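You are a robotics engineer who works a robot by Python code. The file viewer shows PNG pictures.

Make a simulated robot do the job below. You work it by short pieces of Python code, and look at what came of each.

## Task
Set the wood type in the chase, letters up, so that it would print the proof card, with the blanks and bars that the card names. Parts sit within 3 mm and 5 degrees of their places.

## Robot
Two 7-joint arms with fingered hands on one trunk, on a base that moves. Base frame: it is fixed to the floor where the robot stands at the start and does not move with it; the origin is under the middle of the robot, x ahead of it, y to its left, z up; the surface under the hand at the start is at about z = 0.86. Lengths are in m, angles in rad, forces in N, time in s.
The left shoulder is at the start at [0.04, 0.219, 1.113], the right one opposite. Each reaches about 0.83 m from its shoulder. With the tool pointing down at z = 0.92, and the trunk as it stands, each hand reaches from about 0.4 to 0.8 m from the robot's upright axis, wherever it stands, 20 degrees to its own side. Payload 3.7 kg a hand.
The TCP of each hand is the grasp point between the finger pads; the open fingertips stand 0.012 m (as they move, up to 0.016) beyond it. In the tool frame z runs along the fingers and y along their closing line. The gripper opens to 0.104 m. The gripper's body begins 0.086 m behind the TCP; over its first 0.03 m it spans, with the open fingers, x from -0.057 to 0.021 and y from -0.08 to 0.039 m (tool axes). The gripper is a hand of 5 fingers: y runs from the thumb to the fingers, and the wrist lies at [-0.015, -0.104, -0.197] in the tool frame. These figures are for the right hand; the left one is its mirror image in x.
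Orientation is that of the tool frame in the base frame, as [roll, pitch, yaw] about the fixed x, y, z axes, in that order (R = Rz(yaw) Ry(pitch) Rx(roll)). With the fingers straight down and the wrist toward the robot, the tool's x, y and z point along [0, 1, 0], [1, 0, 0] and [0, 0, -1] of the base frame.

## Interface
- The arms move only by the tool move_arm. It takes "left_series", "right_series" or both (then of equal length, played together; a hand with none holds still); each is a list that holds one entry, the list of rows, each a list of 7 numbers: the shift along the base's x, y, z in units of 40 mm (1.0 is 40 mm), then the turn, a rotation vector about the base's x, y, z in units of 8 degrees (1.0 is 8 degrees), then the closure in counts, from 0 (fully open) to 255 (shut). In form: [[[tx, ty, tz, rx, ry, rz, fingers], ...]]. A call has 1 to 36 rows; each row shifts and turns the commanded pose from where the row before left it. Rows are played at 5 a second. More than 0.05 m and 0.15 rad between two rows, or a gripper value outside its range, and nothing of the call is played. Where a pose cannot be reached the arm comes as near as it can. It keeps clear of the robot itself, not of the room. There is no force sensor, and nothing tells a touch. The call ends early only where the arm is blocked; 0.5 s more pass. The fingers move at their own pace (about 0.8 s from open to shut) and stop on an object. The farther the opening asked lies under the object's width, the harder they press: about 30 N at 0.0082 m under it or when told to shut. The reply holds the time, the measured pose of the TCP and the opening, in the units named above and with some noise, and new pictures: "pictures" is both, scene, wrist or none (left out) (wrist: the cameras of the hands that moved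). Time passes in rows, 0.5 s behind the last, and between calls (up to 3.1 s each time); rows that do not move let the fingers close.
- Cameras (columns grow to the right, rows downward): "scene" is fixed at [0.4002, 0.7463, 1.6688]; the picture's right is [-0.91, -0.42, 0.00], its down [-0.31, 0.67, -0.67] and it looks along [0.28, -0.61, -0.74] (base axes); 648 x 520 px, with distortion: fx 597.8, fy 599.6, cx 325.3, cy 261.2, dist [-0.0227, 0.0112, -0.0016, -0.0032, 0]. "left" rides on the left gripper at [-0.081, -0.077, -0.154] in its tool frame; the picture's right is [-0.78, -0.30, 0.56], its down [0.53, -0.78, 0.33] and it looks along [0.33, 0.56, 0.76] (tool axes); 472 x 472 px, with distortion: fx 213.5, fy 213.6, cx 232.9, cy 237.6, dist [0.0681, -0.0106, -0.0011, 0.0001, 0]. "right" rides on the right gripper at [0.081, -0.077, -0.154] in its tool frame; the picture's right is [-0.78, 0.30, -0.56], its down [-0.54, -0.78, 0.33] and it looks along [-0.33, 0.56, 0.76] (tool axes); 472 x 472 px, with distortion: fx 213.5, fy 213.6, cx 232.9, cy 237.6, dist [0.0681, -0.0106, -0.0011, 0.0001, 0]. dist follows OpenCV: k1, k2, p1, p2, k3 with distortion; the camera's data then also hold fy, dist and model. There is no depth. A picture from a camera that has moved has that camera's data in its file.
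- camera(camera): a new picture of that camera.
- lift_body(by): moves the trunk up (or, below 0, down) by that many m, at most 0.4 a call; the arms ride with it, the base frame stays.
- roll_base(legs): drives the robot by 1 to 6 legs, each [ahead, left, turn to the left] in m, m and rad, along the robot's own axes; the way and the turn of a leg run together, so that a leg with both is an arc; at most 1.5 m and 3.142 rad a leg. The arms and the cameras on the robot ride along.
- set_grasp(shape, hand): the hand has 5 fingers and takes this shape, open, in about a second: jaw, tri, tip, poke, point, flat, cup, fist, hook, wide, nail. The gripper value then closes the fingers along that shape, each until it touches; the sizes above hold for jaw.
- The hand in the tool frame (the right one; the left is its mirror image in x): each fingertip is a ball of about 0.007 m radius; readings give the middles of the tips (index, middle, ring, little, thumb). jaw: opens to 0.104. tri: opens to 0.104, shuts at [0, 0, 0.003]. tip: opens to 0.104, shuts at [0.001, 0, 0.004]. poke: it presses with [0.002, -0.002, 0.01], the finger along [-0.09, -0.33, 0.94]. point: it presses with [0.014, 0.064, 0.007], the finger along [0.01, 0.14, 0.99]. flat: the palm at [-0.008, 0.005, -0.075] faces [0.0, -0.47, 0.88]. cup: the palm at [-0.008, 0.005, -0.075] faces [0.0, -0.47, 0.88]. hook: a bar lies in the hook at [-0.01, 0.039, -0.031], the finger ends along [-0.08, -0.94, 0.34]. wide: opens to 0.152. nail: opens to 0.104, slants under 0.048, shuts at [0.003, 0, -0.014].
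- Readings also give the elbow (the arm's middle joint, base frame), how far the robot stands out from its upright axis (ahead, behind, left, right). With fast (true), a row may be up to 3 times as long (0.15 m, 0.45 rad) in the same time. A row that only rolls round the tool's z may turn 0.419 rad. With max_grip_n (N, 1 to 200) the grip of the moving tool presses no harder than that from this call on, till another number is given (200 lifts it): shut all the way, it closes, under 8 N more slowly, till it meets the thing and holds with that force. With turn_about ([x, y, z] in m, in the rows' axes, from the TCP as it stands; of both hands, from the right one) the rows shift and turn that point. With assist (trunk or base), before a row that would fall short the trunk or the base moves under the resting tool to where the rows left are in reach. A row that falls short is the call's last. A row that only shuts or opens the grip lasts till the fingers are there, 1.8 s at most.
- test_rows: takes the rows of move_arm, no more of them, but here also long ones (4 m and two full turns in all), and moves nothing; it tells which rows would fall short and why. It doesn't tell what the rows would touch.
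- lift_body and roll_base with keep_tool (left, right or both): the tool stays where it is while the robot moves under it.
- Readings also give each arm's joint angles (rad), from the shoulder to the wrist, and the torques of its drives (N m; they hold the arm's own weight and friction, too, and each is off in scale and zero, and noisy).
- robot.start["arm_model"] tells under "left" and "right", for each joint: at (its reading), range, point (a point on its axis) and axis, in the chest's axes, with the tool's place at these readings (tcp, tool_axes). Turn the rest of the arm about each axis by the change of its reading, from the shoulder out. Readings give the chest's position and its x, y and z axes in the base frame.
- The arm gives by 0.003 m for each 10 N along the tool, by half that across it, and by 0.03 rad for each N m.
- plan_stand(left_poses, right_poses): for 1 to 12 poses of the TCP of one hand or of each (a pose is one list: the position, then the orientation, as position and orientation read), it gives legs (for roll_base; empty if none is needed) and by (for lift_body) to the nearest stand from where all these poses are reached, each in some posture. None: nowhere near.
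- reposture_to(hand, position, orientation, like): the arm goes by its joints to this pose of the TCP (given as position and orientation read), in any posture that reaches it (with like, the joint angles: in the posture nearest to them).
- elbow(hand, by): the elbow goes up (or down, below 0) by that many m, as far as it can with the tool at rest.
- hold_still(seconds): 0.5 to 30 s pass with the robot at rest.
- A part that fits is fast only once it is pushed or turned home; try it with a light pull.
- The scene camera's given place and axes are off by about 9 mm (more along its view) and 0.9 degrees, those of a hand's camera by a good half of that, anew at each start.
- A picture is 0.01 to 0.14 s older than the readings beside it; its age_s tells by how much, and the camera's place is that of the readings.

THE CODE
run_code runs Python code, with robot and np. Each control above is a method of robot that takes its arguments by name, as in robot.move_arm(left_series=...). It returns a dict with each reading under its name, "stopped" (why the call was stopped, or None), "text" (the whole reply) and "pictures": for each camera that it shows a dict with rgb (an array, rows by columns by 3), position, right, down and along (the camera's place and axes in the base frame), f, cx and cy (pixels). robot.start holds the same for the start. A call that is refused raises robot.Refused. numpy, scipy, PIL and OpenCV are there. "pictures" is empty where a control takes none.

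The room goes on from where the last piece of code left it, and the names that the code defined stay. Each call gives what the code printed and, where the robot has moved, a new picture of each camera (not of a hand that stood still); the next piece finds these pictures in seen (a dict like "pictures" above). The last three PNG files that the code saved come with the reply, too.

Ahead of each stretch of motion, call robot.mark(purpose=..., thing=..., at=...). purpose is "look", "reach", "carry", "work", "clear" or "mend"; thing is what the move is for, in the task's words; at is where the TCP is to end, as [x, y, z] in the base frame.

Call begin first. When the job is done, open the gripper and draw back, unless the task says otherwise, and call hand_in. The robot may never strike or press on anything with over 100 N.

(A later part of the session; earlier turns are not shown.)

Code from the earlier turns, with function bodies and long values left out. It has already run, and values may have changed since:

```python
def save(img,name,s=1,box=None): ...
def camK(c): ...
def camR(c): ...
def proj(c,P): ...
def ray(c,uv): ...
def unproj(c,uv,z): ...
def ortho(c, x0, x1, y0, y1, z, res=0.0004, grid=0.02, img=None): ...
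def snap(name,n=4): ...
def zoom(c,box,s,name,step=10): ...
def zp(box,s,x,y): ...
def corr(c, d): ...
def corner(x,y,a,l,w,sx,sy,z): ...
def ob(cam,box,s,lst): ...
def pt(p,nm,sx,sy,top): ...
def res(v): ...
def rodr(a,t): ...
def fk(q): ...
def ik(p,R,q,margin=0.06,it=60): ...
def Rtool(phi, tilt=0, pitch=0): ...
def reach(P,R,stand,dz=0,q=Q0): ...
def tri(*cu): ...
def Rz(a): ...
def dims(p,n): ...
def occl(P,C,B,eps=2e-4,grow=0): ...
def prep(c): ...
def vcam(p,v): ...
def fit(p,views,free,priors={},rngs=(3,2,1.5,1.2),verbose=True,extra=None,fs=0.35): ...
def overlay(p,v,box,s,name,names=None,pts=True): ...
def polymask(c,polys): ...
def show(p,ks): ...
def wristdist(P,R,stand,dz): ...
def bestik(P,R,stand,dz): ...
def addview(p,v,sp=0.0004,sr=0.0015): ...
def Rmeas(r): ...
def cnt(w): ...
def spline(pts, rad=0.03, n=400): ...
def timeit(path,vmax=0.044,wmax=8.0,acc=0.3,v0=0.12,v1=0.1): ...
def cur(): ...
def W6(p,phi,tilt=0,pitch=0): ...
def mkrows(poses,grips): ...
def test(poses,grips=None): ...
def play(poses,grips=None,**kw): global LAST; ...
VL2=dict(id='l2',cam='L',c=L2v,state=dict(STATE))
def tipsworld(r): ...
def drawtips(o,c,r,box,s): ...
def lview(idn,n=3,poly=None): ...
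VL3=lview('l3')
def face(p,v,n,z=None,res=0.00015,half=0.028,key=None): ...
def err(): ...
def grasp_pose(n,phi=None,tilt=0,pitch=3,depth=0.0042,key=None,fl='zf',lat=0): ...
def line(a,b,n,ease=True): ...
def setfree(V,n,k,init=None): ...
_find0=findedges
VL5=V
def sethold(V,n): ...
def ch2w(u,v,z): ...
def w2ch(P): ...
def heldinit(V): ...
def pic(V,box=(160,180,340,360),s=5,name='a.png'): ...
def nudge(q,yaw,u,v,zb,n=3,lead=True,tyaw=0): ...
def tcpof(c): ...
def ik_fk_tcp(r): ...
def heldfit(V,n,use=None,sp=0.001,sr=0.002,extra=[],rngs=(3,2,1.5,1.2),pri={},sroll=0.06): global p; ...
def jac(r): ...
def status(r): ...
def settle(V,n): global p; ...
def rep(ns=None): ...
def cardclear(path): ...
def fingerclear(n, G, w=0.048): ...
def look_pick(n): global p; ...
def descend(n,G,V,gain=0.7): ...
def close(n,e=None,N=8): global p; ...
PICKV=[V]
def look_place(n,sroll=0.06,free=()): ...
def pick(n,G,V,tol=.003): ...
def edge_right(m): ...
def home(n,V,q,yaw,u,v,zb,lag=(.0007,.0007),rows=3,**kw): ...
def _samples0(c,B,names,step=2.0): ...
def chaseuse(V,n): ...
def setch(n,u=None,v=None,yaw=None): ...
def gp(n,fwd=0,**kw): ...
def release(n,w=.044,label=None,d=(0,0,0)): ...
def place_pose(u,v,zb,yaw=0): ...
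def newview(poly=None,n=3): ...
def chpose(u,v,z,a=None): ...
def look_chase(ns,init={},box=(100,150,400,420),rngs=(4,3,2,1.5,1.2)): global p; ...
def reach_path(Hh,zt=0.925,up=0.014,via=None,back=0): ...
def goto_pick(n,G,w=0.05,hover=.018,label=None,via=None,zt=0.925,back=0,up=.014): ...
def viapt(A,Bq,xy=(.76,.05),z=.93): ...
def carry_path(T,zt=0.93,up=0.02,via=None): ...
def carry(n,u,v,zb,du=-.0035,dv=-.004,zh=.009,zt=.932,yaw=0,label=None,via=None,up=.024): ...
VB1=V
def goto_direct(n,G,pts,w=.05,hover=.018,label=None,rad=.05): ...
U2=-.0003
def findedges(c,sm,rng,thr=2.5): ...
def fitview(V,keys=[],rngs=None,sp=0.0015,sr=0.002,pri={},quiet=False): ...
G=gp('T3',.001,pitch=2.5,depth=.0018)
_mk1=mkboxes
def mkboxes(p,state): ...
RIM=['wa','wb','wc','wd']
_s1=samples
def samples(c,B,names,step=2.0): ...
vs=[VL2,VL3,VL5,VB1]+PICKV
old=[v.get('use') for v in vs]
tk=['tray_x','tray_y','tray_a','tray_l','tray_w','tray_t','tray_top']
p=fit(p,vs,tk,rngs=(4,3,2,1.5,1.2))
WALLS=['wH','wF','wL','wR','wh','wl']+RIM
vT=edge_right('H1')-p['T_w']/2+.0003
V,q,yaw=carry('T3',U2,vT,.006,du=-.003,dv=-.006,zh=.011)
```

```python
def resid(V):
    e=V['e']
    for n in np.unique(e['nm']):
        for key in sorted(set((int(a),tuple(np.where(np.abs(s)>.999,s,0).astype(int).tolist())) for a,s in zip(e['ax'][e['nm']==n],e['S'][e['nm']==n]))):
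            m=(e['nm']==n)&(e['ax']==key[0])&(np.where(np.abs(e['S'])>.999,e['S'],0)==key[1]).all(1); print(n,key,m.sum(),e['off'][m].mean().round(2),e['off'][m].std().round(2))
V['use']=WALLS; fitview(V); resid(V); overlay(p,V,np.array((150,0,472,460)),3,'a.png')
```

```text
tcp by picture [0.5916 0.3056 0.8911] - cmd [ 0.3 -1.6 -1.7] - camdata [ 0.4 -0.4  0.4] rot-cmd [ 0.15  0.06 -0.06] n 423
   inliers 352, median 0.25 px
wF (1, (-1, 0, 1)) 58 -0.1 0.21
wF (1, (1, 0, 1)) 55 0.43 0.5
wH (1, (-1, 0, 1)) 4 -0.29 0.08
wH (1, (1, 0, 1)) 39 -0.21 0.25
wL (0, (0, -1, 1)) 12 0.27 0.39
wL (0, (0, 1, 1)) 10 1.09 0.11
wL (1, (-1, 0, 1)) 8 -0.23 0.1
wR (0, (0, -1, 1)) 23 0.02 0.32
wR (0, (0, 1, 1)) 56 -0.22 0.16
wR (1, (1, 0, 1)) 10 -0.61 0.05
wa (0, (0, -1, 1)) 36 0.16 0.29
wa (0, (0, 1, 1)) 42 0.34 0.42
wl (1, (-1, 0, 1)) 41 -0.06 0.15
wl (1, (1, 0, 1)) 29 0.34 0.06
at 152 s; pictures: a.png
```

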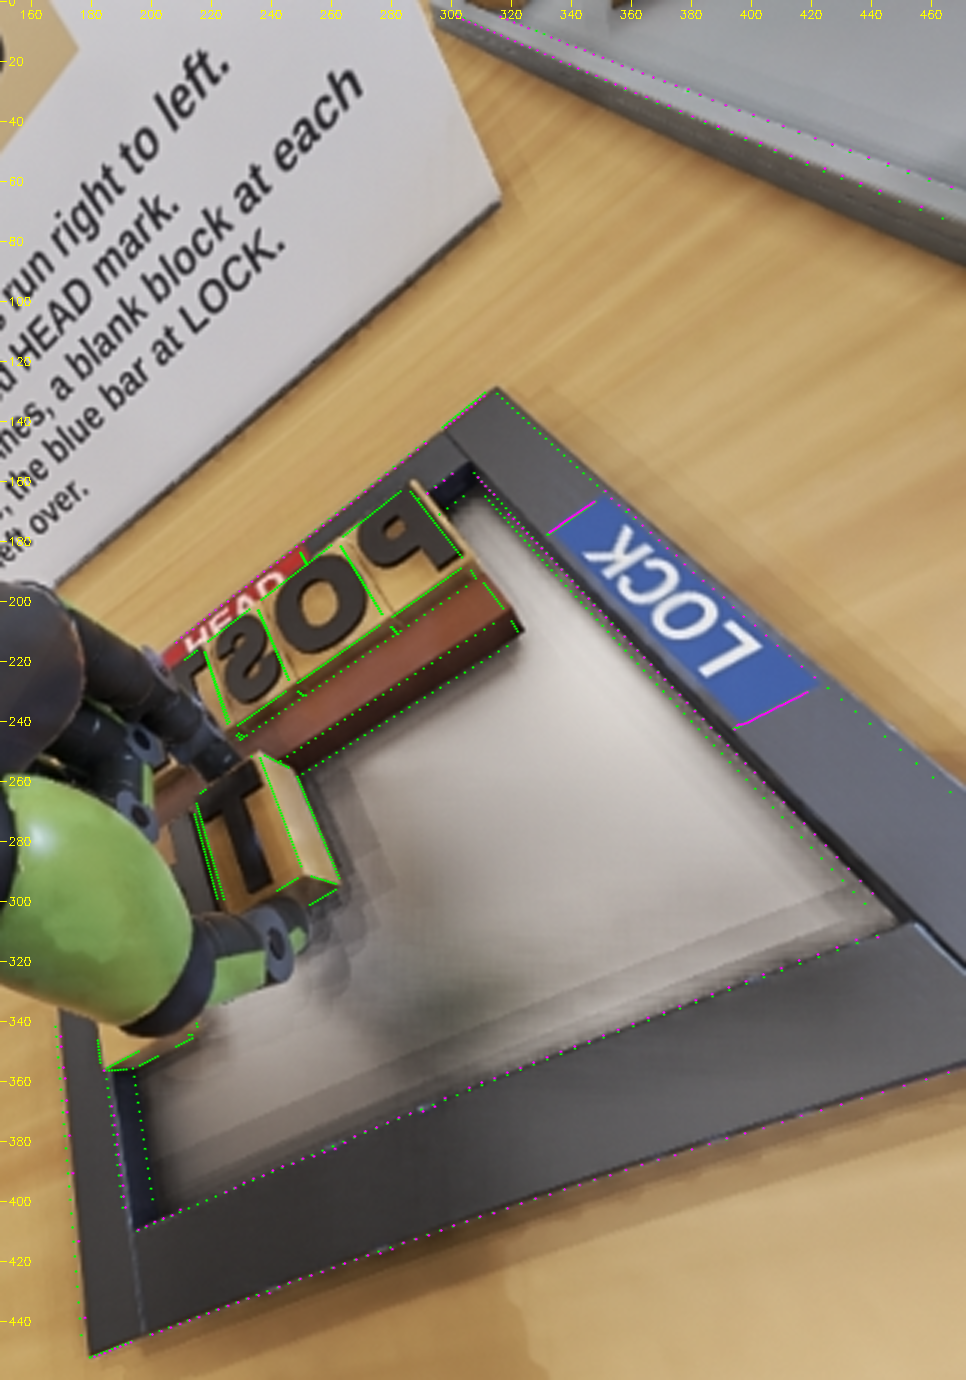

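```python
OUT={'wH':(0,1),'wF':(0,-1),'wL':(1,1),'wR':(1,-1),'wa':(1,1),'wb':(1,-1),'wc':(0,1),'wd':(0,-1)}
def sub(d,m): return {k:v[m] for k,v in d.items()}
def findedges(c,sm,rng,thr=2.5):
    wall=np.array([n in OUT for n in sm['nm']],bool)
    outer=np.array([n in OUT and (s[OUT[n][0]]*OUT[n][1]>.999 or (n in('wL','wR') and a==1)) for n,s,a in zip(sm['nm'],sm['S'],sm['ax'])],bool)&~sm['inner']&(sm['S'][:,2]>0)
    if 'wd' not in c:
        w=np.maximum(c['sm'][...,2]-1.5*np.maximum(c['sm'][...,1]-20,0),0); c['wd']=np.stack([w,0*w,0*w],-1)
    parts=[]
    if outer.any(): parts.append(_find0({'sm':c['wd']},sub(sm,outer),rng,thr))
    rest=~outer&~(wall&((sm['S'][:,2]<0)|(rng>1.6)))
    if rest.any():
        e=_find0(c,sub(sm,rest),rng,thr); wood=np.array([n[0] not in'wb' for n in e['nm']],bool)
        parts.append(sub(e,~(e['inner']&wood&(e['ax']==1))))
    return {k:np.concatenate([q[k] for q in parts]) for k in parts[0]}
q,yaw=heldfit(V,'T3',use=WALLS); V['use']=WALLS; fitview(V); resid(V); overlay(p,V,np.array((150,100,472,460)),3,'a.png')
```

```text
tcp by picture [0.5913 0.3081 0.8916] - cmd [-0.   0.9 -1.2] - camdata [0.  2.1 0.9] rot-cmd [-0.16 -0.12 -0.19] n 484
   inliers 420, median 0.20 px
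held T3 [-1.8 -1.2  9.8]
in chase u,v,foot mm [-3.49 15.44  9.8 ] yaw 0.2 pitch -0.4 roll -2.5 sd [ 0.3  0.3  0.5 10.7 11.5 13.3]
tcp by picture [0.5913 0.3081 0.8916] - cmd [-0.   0.9 -1.2] - camdata [0.  2.1 0.9] rot-cmd [-0.16 -0.12 -0.19] n 484
   inliers 420, median 0.20 px
wF (1, (-1, 0, 1)) 57 -0.35 0.33
wF (1, (1, 0, 1)) 54 0.31 0.4
wH (1, (-1, 0, 1)) 4 0.34 0.03
wH (1, (1, 0, 1)) 40 -0.25 0.33
wL (0, (0, -1, 1)) 15 0.41 0.19
wL (0, (0, 1, 1)) 25 -0.05 0.1
wL (1, (-1, 0, 1)) 8 0.32 0.09
wR (0, (0, -1, 1)) 49 -0.12 0.15
wR (0, (0, 1, 1)) 60 0.15 0.2
wR (1, (1, 0, 1)) 10 0.07 0.05
wa (0, (0, -1, 1)) 36 -0.14 0.18
wa (0, (0, 1, 1)) 45 0.06 0.13
wh (0, (0, -1, 1)) 8 -0.4 0.11
wl (1, (-1, 0, 1)) 43 -0.07 0.06
wl (1, (1, 0, 1)) 30 0.9 0.06
at 152 s; pictures: a.png
```

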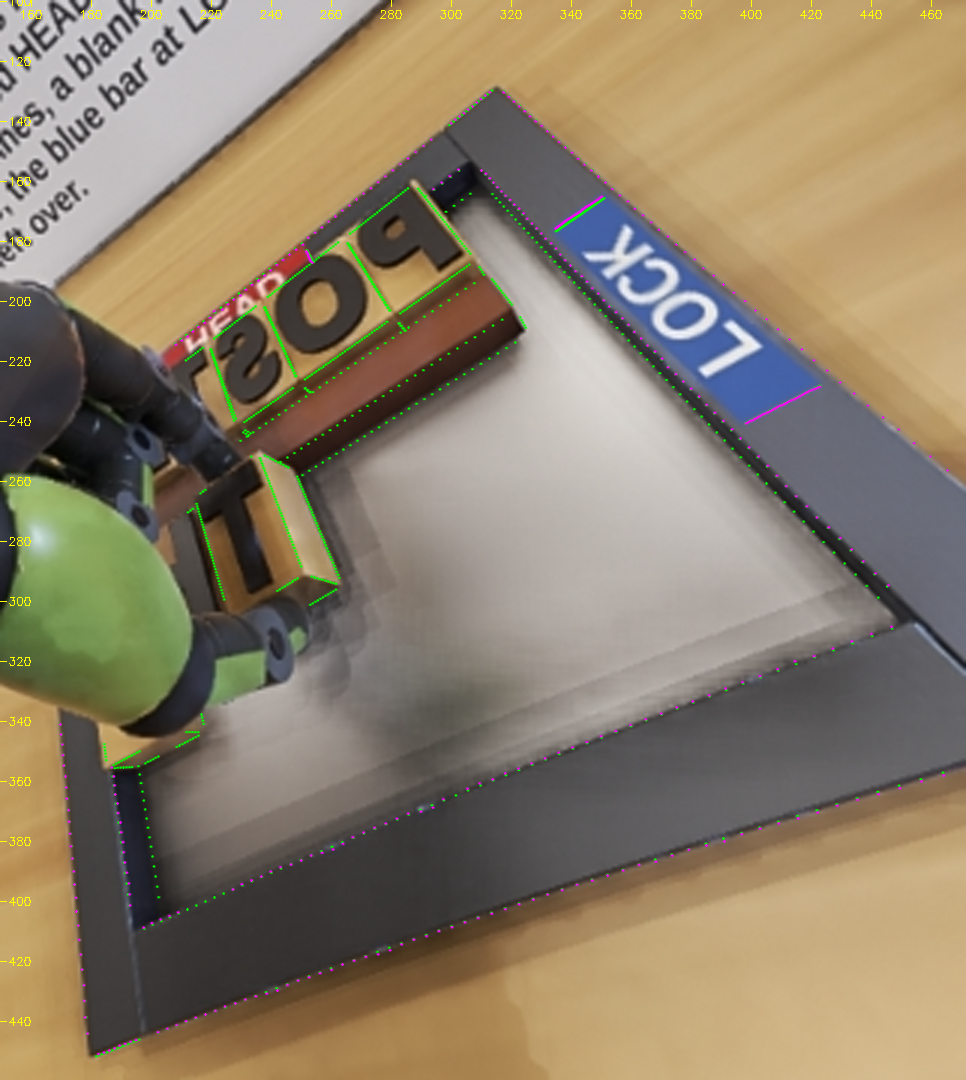

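```python
V,q,yaw=home('T3',V,q,yaw,-.0005,vT,.0072,lag=(0,0))
```

```text
t 153.4 stop None pos [0.5943, 0.3136, 0.8894] err mm [ 0.8 -0.6 -0.4] deg [-0.25 -0.22 -0.18] w 0.035 tips [-0.0002, 0.0234, 0.0039] [-0.0008, -0.0272, 0.0029] q [-0.616, 0.367, 1.353, 1.936, 0.902, -1.319, -0.185] tau [-3.89, 7.29, 5.65, 2.71, -0.45, 0.92, 0.02] elb [0.223, 0.2197, 0.9641] chest [0.1242, -0.1386, 1.2093] R [0.4019, -0.54, 1.2275]
tcp by picture [0.5944 0.3142 0.8896] - cmd [ 1.  -0.  -0.2] - camdata [ 0.4  1.1 -1. ] rot-cmd [-0.21 -0.21 -0.27] n 459
   inliers 388, median 0.18 px
held T3 [-1.9 -1.4  9.8]
in chase u,v,foot mm [ 0.18 20.98  7.84] yaw -0.2 pitch -0.5 roll -3.0 sd [ 0.3  0.3  0.5 10.6 11.4 13.2]
at 153 s; pictures: scene, left, a.png
```

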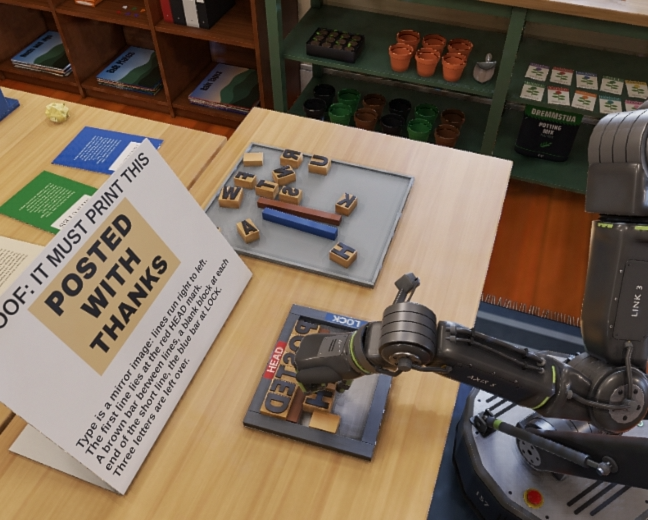

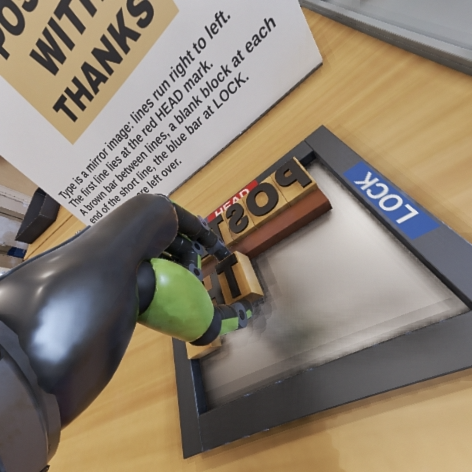

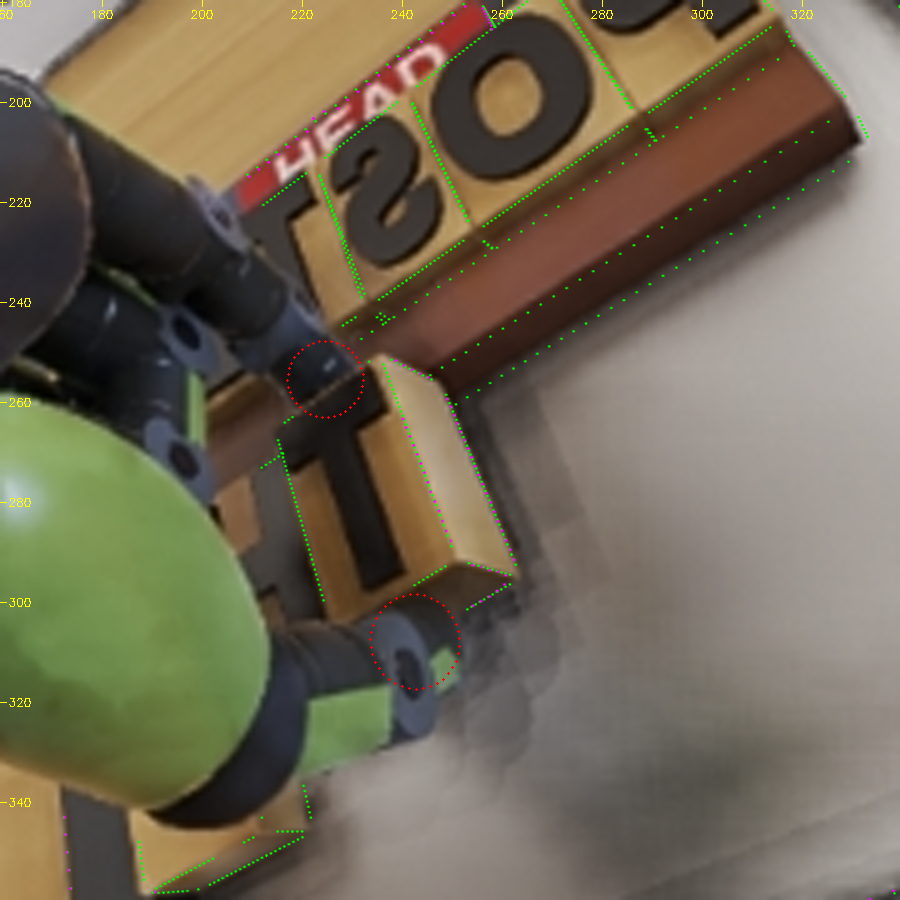

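```python
V=release('T3',w=.043,d=(0,0,-.001)); pic(V,name='b.png')
G=gp('I',pitch=3,tilt=16); print(cardclear(G))
V=goto_pick('I',G,w=.05,up=.016,via=viapt(cur(),G,(.79,.035),.928))
```

```text
t 153.8 stop None pos [0.5944, 0.3138, 0.8893] err mm [ 0.9 -0.4  0.5] deg [-0.24 -0.27 -0.12] w 0.0352 tips [-0.0002, 0.0234, 0.0039] [-0.0008, -0.0272, 0.0029] q [-0.616, 0.365, 1.353, 1.934, 0.902, -1.316, -0.187] tau [-4.58, 6.26, 5.69, 2.06, -0.63, 0.83, -0.16] elb [0.223, 0.2197, 0.9641] chest [0.124, -0.139, 1.2093] R [0.4016, -0.5404, 1.2274]
t 155.1 stop None pos [0.5942, 0.3142, 0.8888] err mm [ 0.7  0.  -0. ] deg [-0.23 -0.33 -0.12] w 0.0408 tips [0.0, 0.0252, 0.0043] [-0.0011, -0.0304, 0.0026] q [-0.616, 0.365, 1.353, 1.934, 0.902, -1.314, -0.19] tau [-4.45, 6.13, 5.26, 2.75, -0.21, 0.5, -0.05] elb [0.223, 0.2197, 0.9641] chest [0.124, -0.1386, 1.2093] R [0.4017, -0.5399, 1.2276]
tcp by picture [0.5944 0.3155 0.8893] - cmd [1.  1.3 0.4] - camdata [ 0.7  0.5 -0.3] rot-cmd [-0.12 -0.39 -0.22] n 455
   inliers 402, median 0.22 px
T3 u -0.4 (19.5..-20.3) v 20.8 (33.7..7.9) yaw -0.8
(0.029, 0, 9)
15 card (0.024, 12, 6) every row is in reach
t 158.8 stop None pos [0.925, 0.1043, 0.8991] err mm [ 0.5  0.  -5.3] deg [-0.44  0.04 -0.17] w 0.0495 tips [0.0001, 0.0313, 0.0036] [0.0007, -0.0325, 0.0028] q [0.674, 0.766, -0.054, 1.025, 0.084, -1.278, 0.443] tau [10.17, 8.29, 4.43, 4.44, -0.65, 0.67, 0.05] elb [0.537, 0.1069, 1.036] chest [0.1266, -0.1394, 1.2079] R [0.4029, -0.539, 1.2226]
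tcp by picture [0.925  0.1038 0.8985] - cmd [ 0.5 -0.5 -5.9] - camdata [ 0.3 -0.7  0.3] rot-cmd [-0.44  0.05 -0.18] n 486
   inliers 411, median 0.19 px
I moved by fit [-0.1 -0.2 -0.2]
at 159 s; pictures: scene, right, left, b.png, a.png
```

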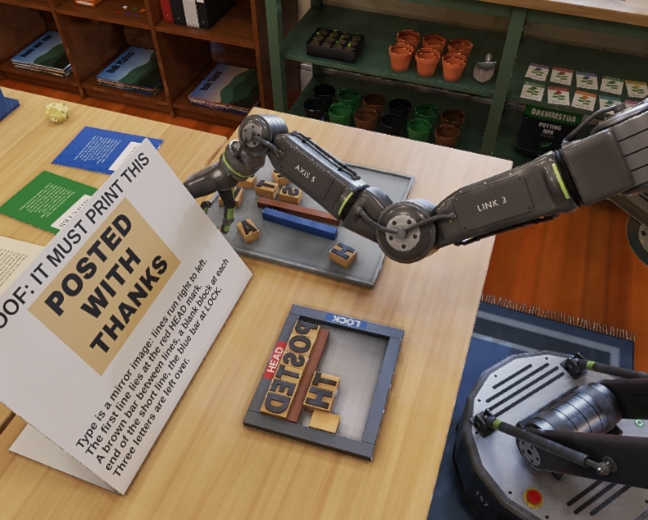

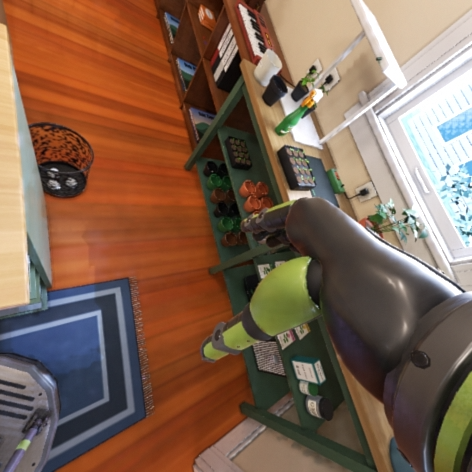

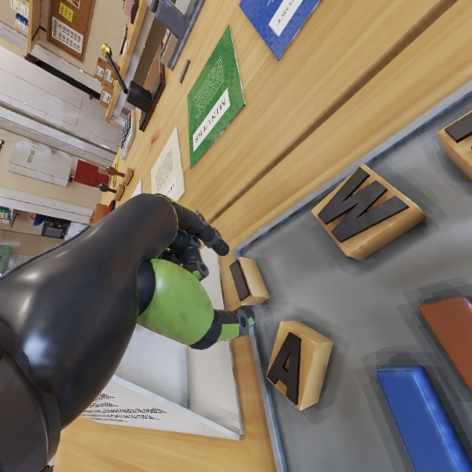

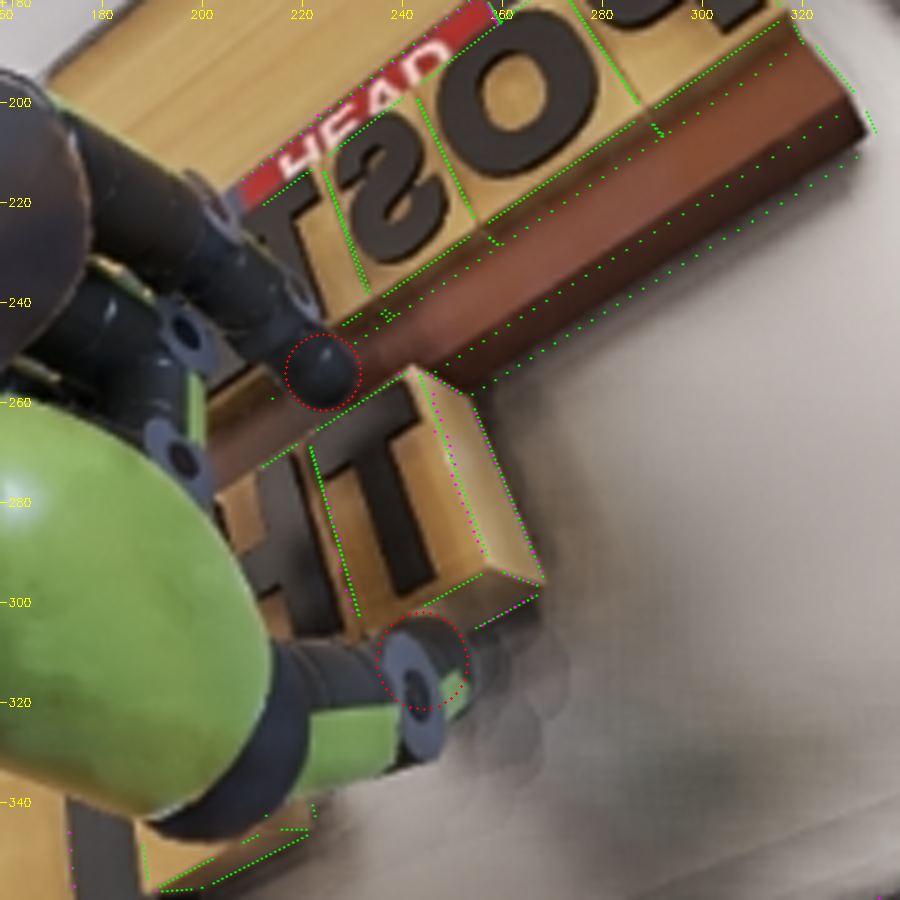

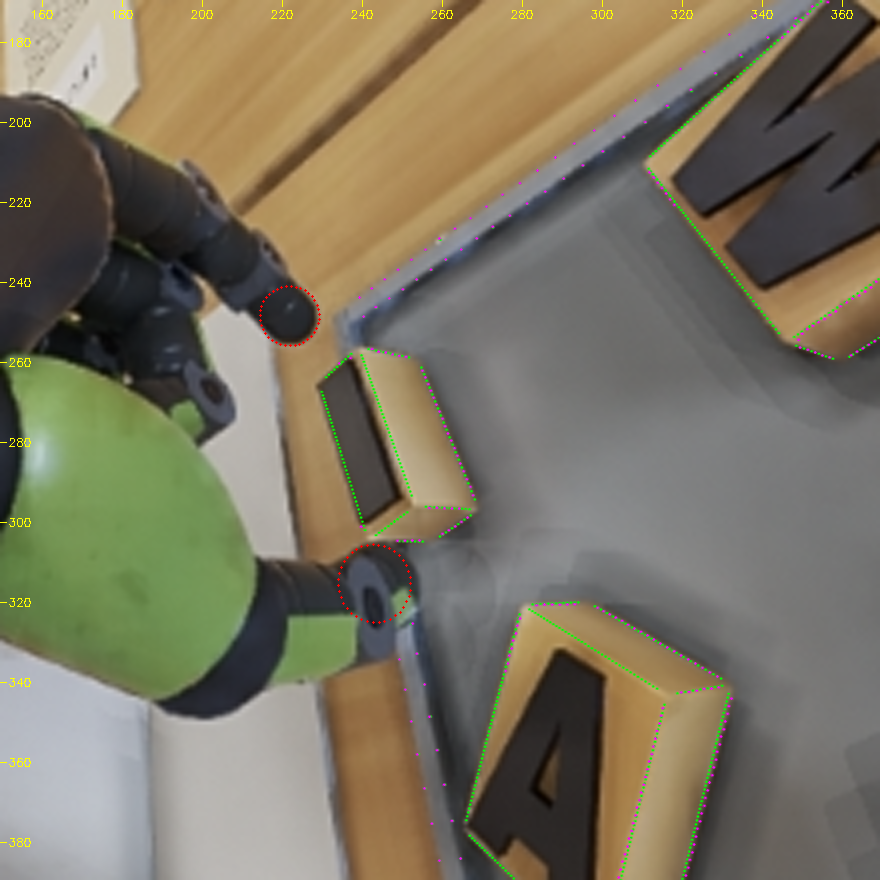

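```python
V=pick('I',gp('I',pitch=3,tilt=16),V,tol=.0025); pic(V,name='c.png')
U2=-.0008; vI=edge_right('T3')-p['I_w']/2+.0002
V,q,yaw=carry('I',U2,vI,.006,du=-.003,dv=-.006,zh=.011,via=(.79,.035),zt=.935); print(U2,vI)
```

```text
t 160.5 stop None pos [0.9233, 0.1046, 0.8907] err mm [-0.8  0.2  0.2] deg [-0.02  0.26  0.09] w 0.0495 tips [0.0001, 0.0313, 0.0036] [0.0007, -0.0325, 0.0028] q [0.67, 0.757, -0.061, 1.005, 0.072, -1.262, 0.449] tau [10.5, 8.23, 4.31, 3.95, -0.65, 0.54, 0.03] elb [0.5374, 0.1038, 1.0354] chest [0.1266, -0.1394, 1.2079] R [0.403, -0.5389, 1.2225]
tcp by picture [0.9246 0.1036 0.8896] - cmd [ 0.5 -0.8 -0.9] - camdata [ 1.2 -0.5  0.9] rot-cmd [0.02 0.29 0.06] n 564
   inliers 488, median 0.20 px
off the grasp pose (tool x,y; up) mm [-0.5  0.1  3.2]
t 162.0 stop None pos [0.924, 0.1042, 0.8863] err mm [-0.1 -0.2 -1. ] deg [-0.02  0.26  0.09] w 0.0361 tips [-0.0001, 0.0238, 0.0047] [-0.0001, -0.0263, 0.0027] q [0.672, 0.754, -0.063, 0.995, 0.07, -1.253, 0.45] tau [10.54, 8.06, 4.44, 4.39, -0.71, 0.58, 0.03] elb [0.5379, 0.1004, 1.0343] chest [0.1267, -0.1394, 1.2079] R [0.4031, -0.5389, 1.2225]
tcp by picture [0.9253 0.1036 0.8867] - cmd [ 1.2 -0.8 -0.6] - camdata [ 0.2  0.2 -0.3] rot-cmd [0.   0.32 0.06] n 530
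   inliers 452, median 0.24 px
held I [-2.1 -0.3 11.4]
yaw to hand -0.9
15 card (0.023, 2, 6) every row is in reach [ 8.4 16.1  2.7]
t 166.2 stop None pos [0.5942, 0.2848, 0.8943] err mm [ 1.   0.7 -0.2] deg [-0.01  0.23 -0.22] w 0.0356 tips [-0.0001, 0.0238, 0.0047] [-0.0001, -0.0263, 0.0027] q [-0.656, 0.361, 1.14, 2.169, 0.501, -1.34, 0.03] tau [-3.13, 5.3, 5.79, 3.11, -0.51, 0.86, 0.01] elb [0.215, 0.2198, 0.9652] chest [0.1246, -0.1375, 1.2087] R [0.4014, -0.5405, 1.2275]
tcp by picture [0.5954 0.2847 0.8937] - cmd [ 2.3  0.6 -0.8] - camdata [ 1.5  0.3 -0.3] rot-cmd [ 0.08  0.23 -0.14] n 358
   inliers 273, median 0.14 px
held I [-2.4 -0.1 11.4]
in chase u,v,foot mm [-1.38 -5.71 10.13] yaw 0.2 pitch 0.3 roll -0.0 sd [ 0.3  0.5  0.5 13.7 11.1 50. ]
-0.0008 0.00033246973523523343
at 166 s; pictures: scene, right, left, c.png, a.png
```

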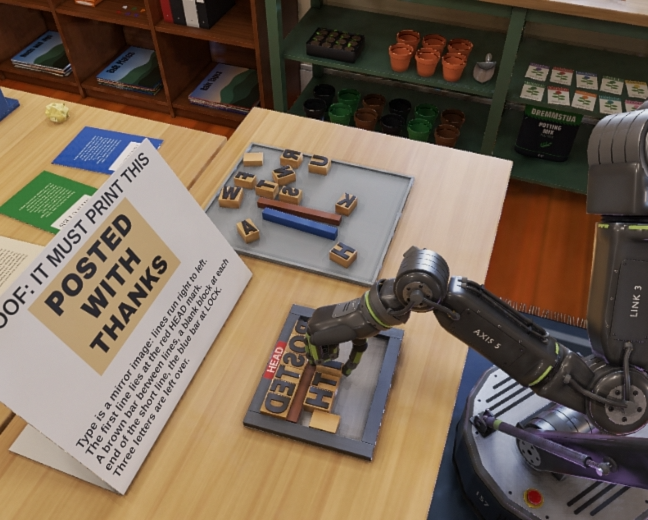

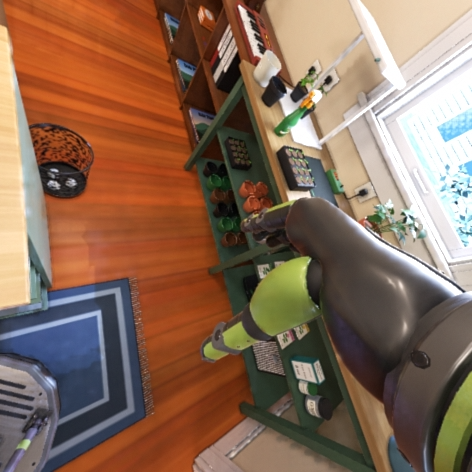

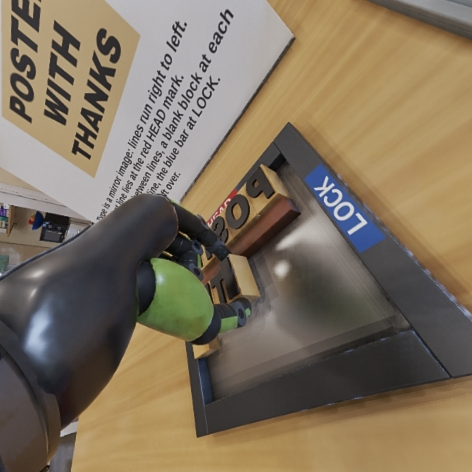

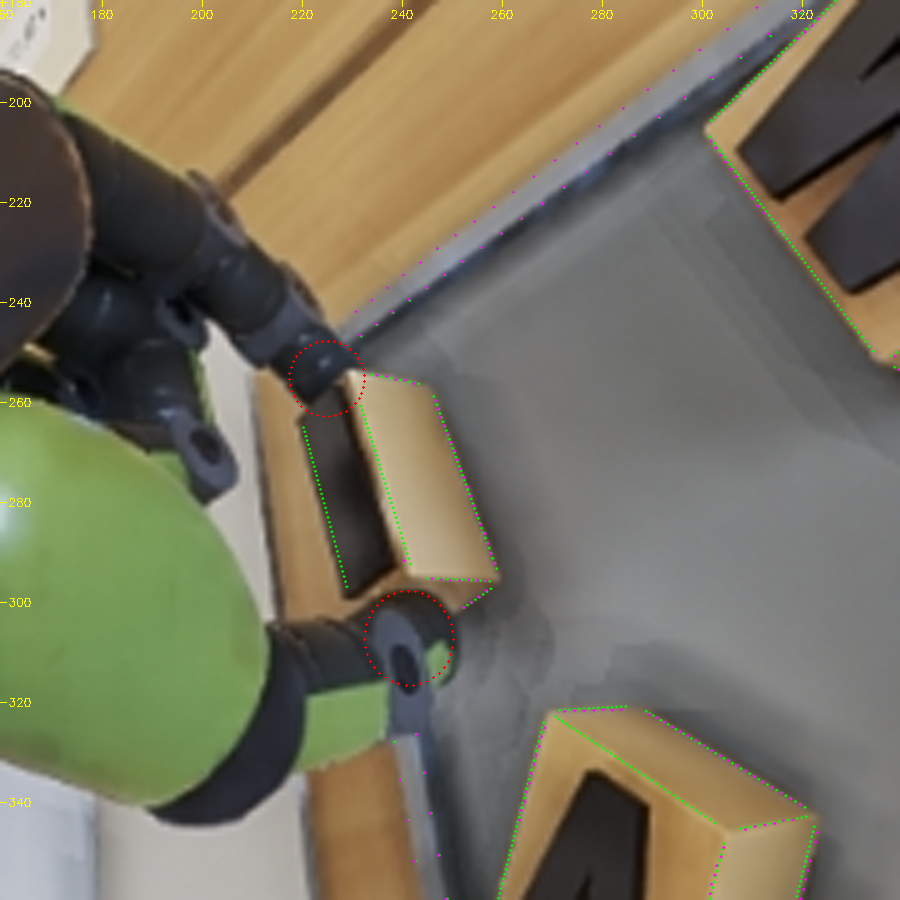

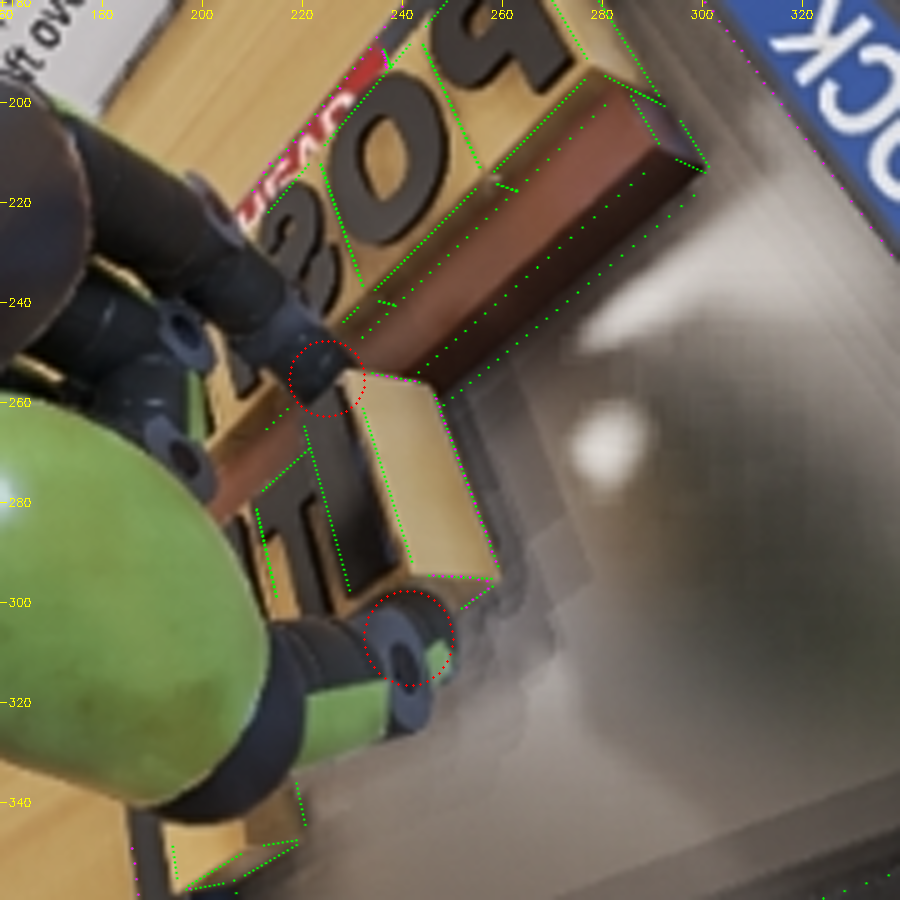

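```python
V,q,yaw=home('I',V,q,yaw,-.001,vI,.0058,lag=(-.001,0))
```

```text
t 167.0 stop None pos [0.5957, 0.2906, 0.8908] err mm [1.7 0.  1. ] deg [-0.06  0.12 -0.14] w 0.036 tips [-0.0001, 0.0238, 0.0047] [-0.0001, -0.0263, 0.0027] q [-0.658, 0.36, 1.145, 2.145, 0.506, -1.319, 0.016] tau [-4.28, 5.13, 5.7, 1.94, -0.58, 0.66, -0.07] elb [0.2163, 0.2217, 0.9692] chest [0.1243, -0.1379, 1.2087] R [0.4011, -0.5409, 1.2275]
tcp by picture [0.5963 0.2903 0.8899] - cmd [ 2.2 -0.3  0.1] - camdata [ 0.4 -0.1  0.4] rot-cmd [ 0.1   0.2  -0.12] n 380
   inliers 285, median 0.18 px
held I [-2.6 -0.3 11.3]
in chase u,v,foot mm [ 0.07 -0.44  6.32] yaw 0.5 pitch 0.2 roll -0.0 sd [ 0.3  0.5  0.5 14.3 11.2 67.8]
at 167 s; pictures: scene, left, a.png
```

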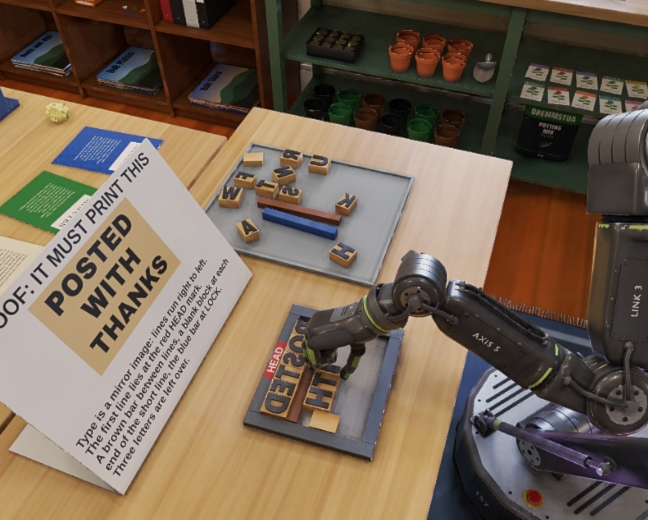

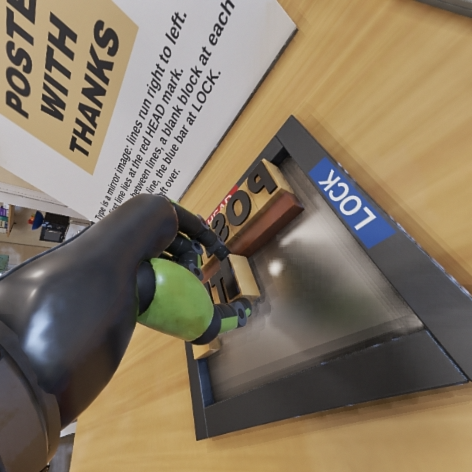

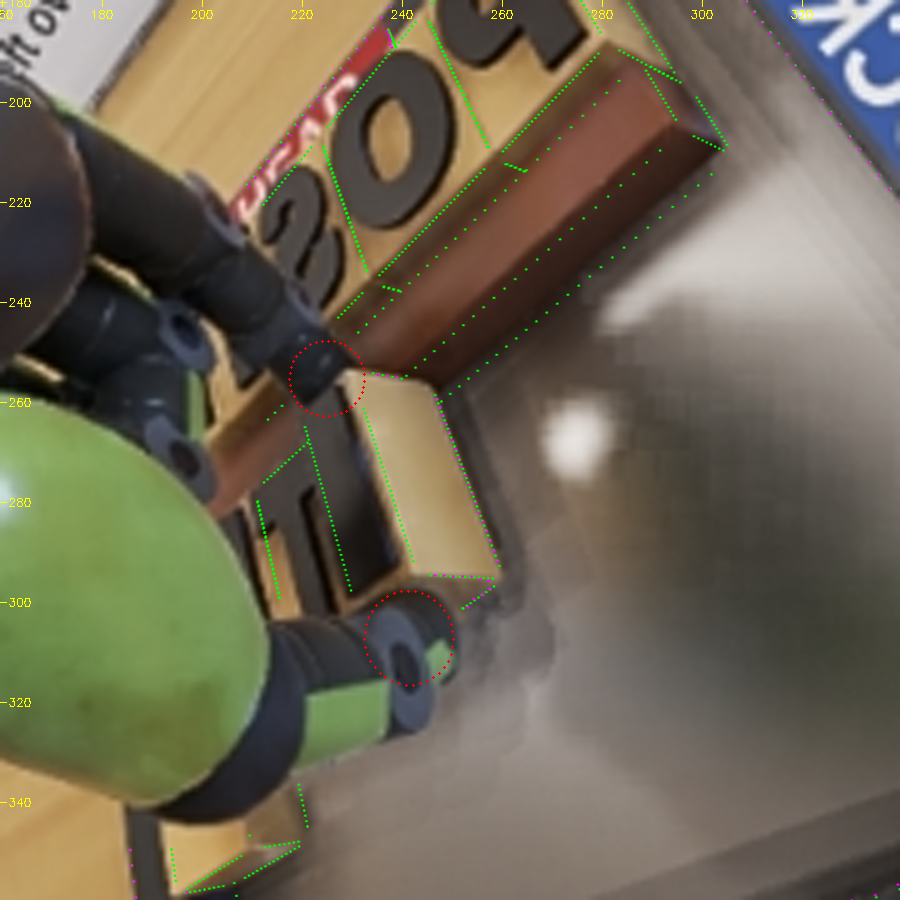

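```python
V=release('I',w=.043); pic(V,name='b.png')
for tl in(18,22,26,30):
    G=gp('W',pitch=3,tilt=tl); path=reach_path(G+[0,0,.018,0,0,0],zt=.928,up=.016,via=viapt(cur(),G,(.78,.0),.928))
    print(tl,cardclear(path),fingerclear('W',G),test(np.vstack([path,G]))['text'].split('\n')[0][:300])
```

```text
t 168.1 stop None pos [0.5954, 0.2899, 0.889] err mm [ 1.4 -0.7 -0.8] deg [-0.06  0.12 -0.14] w 0.0429 tips [0.0002, 0.0272, 0.0028] [0.0003, -0.0309, 0.0028] q [-0.658, 0.358, 1.145, 2.145, 0.506, -1.318, 0.014] tau [-3.46, 5.51, 5.35, 2.78, -0.37, 0.67, 0.09] elb [0.2163, 0.2217, 0.9692] chest [0.1243, -0.1377, 1.2087] R [0.4011, -0.5406, 1.2275]
tcp by picture [0.5958 0.291  0.8895] - cmd [ 1.8  0.4 -0.3] - camdata [0.4 1.3 0.8] rot-cmd [ 0.17  0.19 -0.09] n 377
   inliers 278, median 0.17 px
I u -0.1 (19.8..-20.0) v -0.3 (7.5..-8.1) yaw 0.4
18 (0.036, 14, 14) [(0.0081, 'F'), (0.033, 'wc')] every row is in reach
22 (0.045, 14, 14) [(0.0081, 'F'), (0.033, 'wc')] every row is in reach
26 (0.053, 14, 14) [(0.008, 'F'), (0.0329, 'wc')] every row is in reach
30 (0.061, 14, 14) [(0.008, 'F'), (0.032799999999999996, 'wc')] every row is in reach
at 168 s; pictures: scene, left, a.png, b.png
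```

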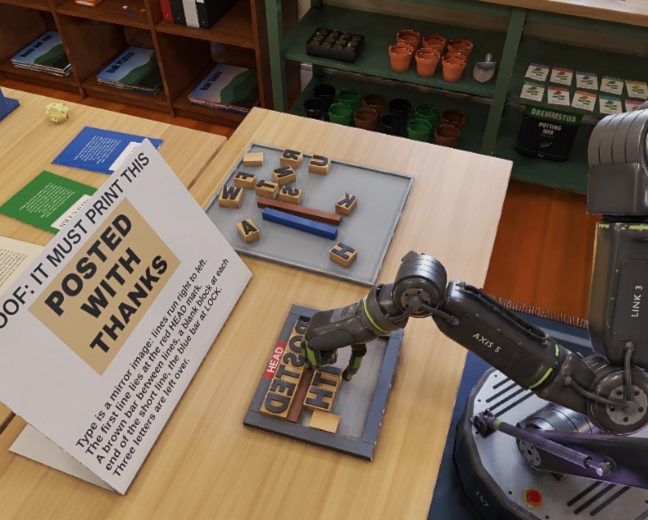

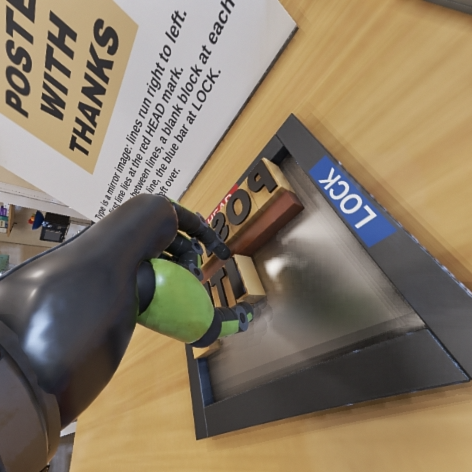

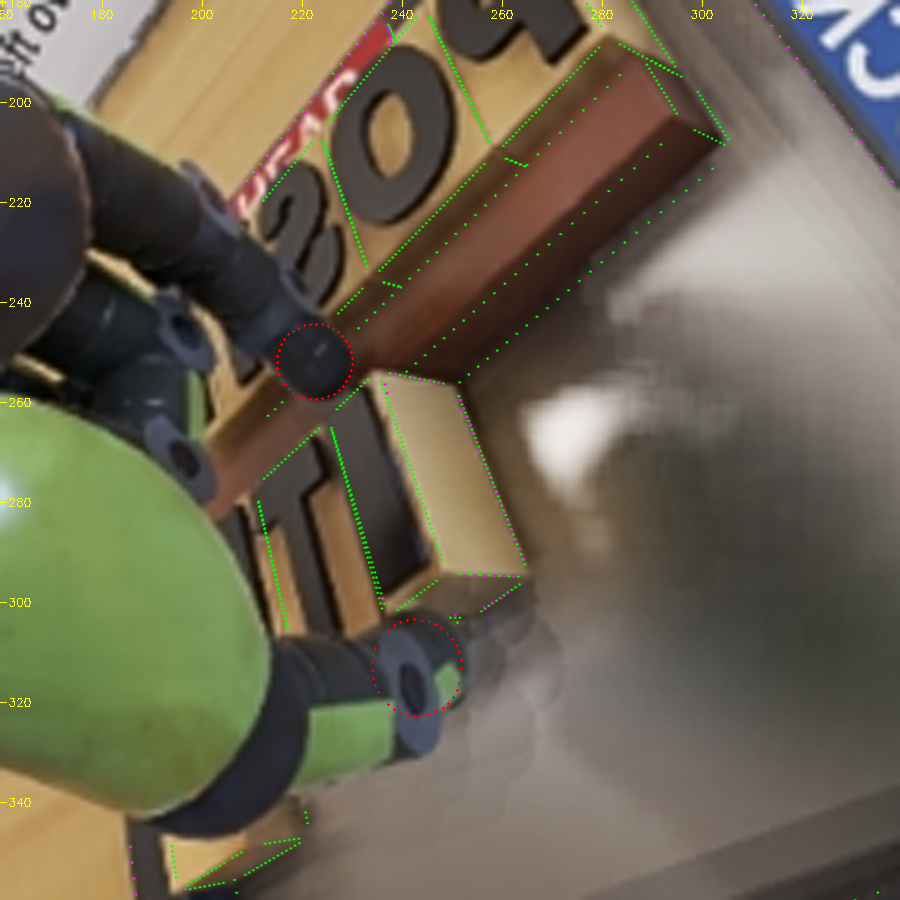

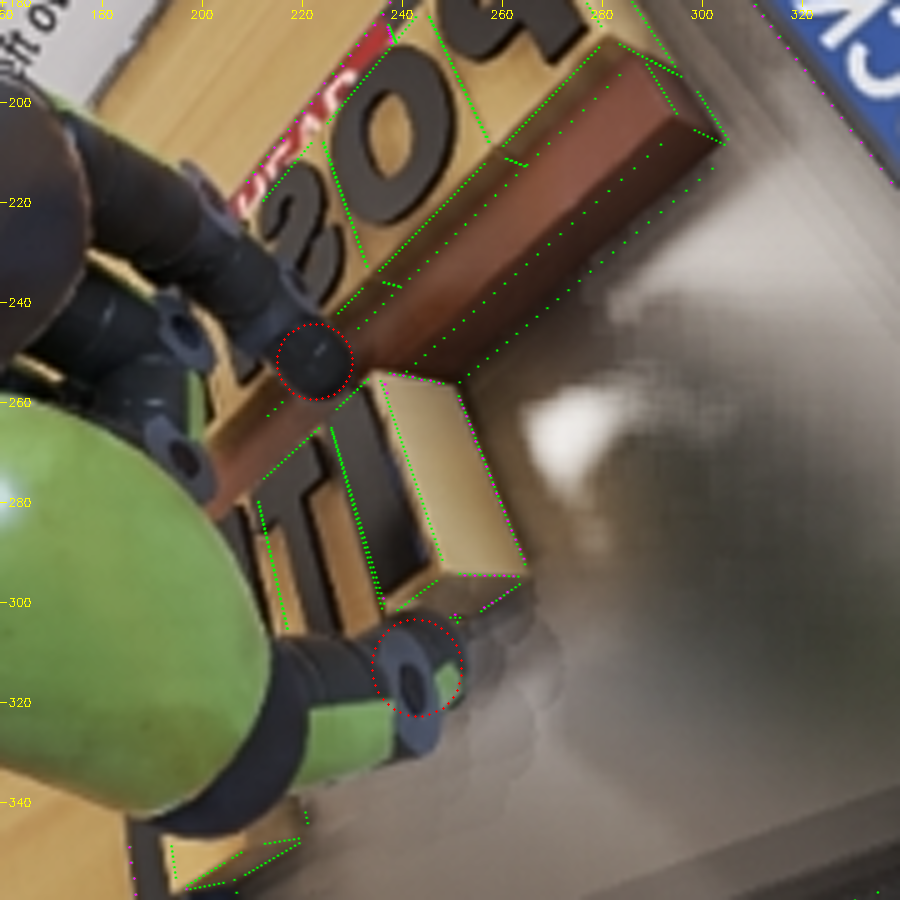

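```python
G=gp('W',pitch=3,tilt=22)
V=goto_pick('W',G,w=.049,up=.016,zt=.928,via=viapt(cur(),G,(.78,.0),.928),hover=.02)
```

```text
15 card (0.046, 14, 14) every row is in reach
t 172.3 stop None pos [0.9377, -0.0003, 0.9061] err mm [ 0.4 -0.9 -0.2] deg [ 0.31  0.21 -0.01] w 0.0487 tips [0.0004, 0.0321, 0.0044] [0.0001, -0.032, 0.0031] q [0.819, 0.855, -0.192, 0.75, 1.262, -1.105, -1.414] tau [10.86, 7.33, 4.98, 3.63, 0.36, 0.49, 0.07] elb [0.5524, 0.1179, 1.0752] chest [0.1272, -0.1394, 1.2083] R [0.4023, -0.5392, 1.2236]
tcp by picture [ 9.366e-01 -3.000e-04  9.056e-01] - cmd [-0.7 -0.9 -0.7] - camdata [ 2.1 -0.3 -0.7] rot-cmd [ 0.32  0.21 -0.1 ] n 1062
   inliers 925, median 0.25 px
W moved by fit [ 0.1  0.1 -0.2]
at 172 s; pictures: scene, right, left, a.png
```

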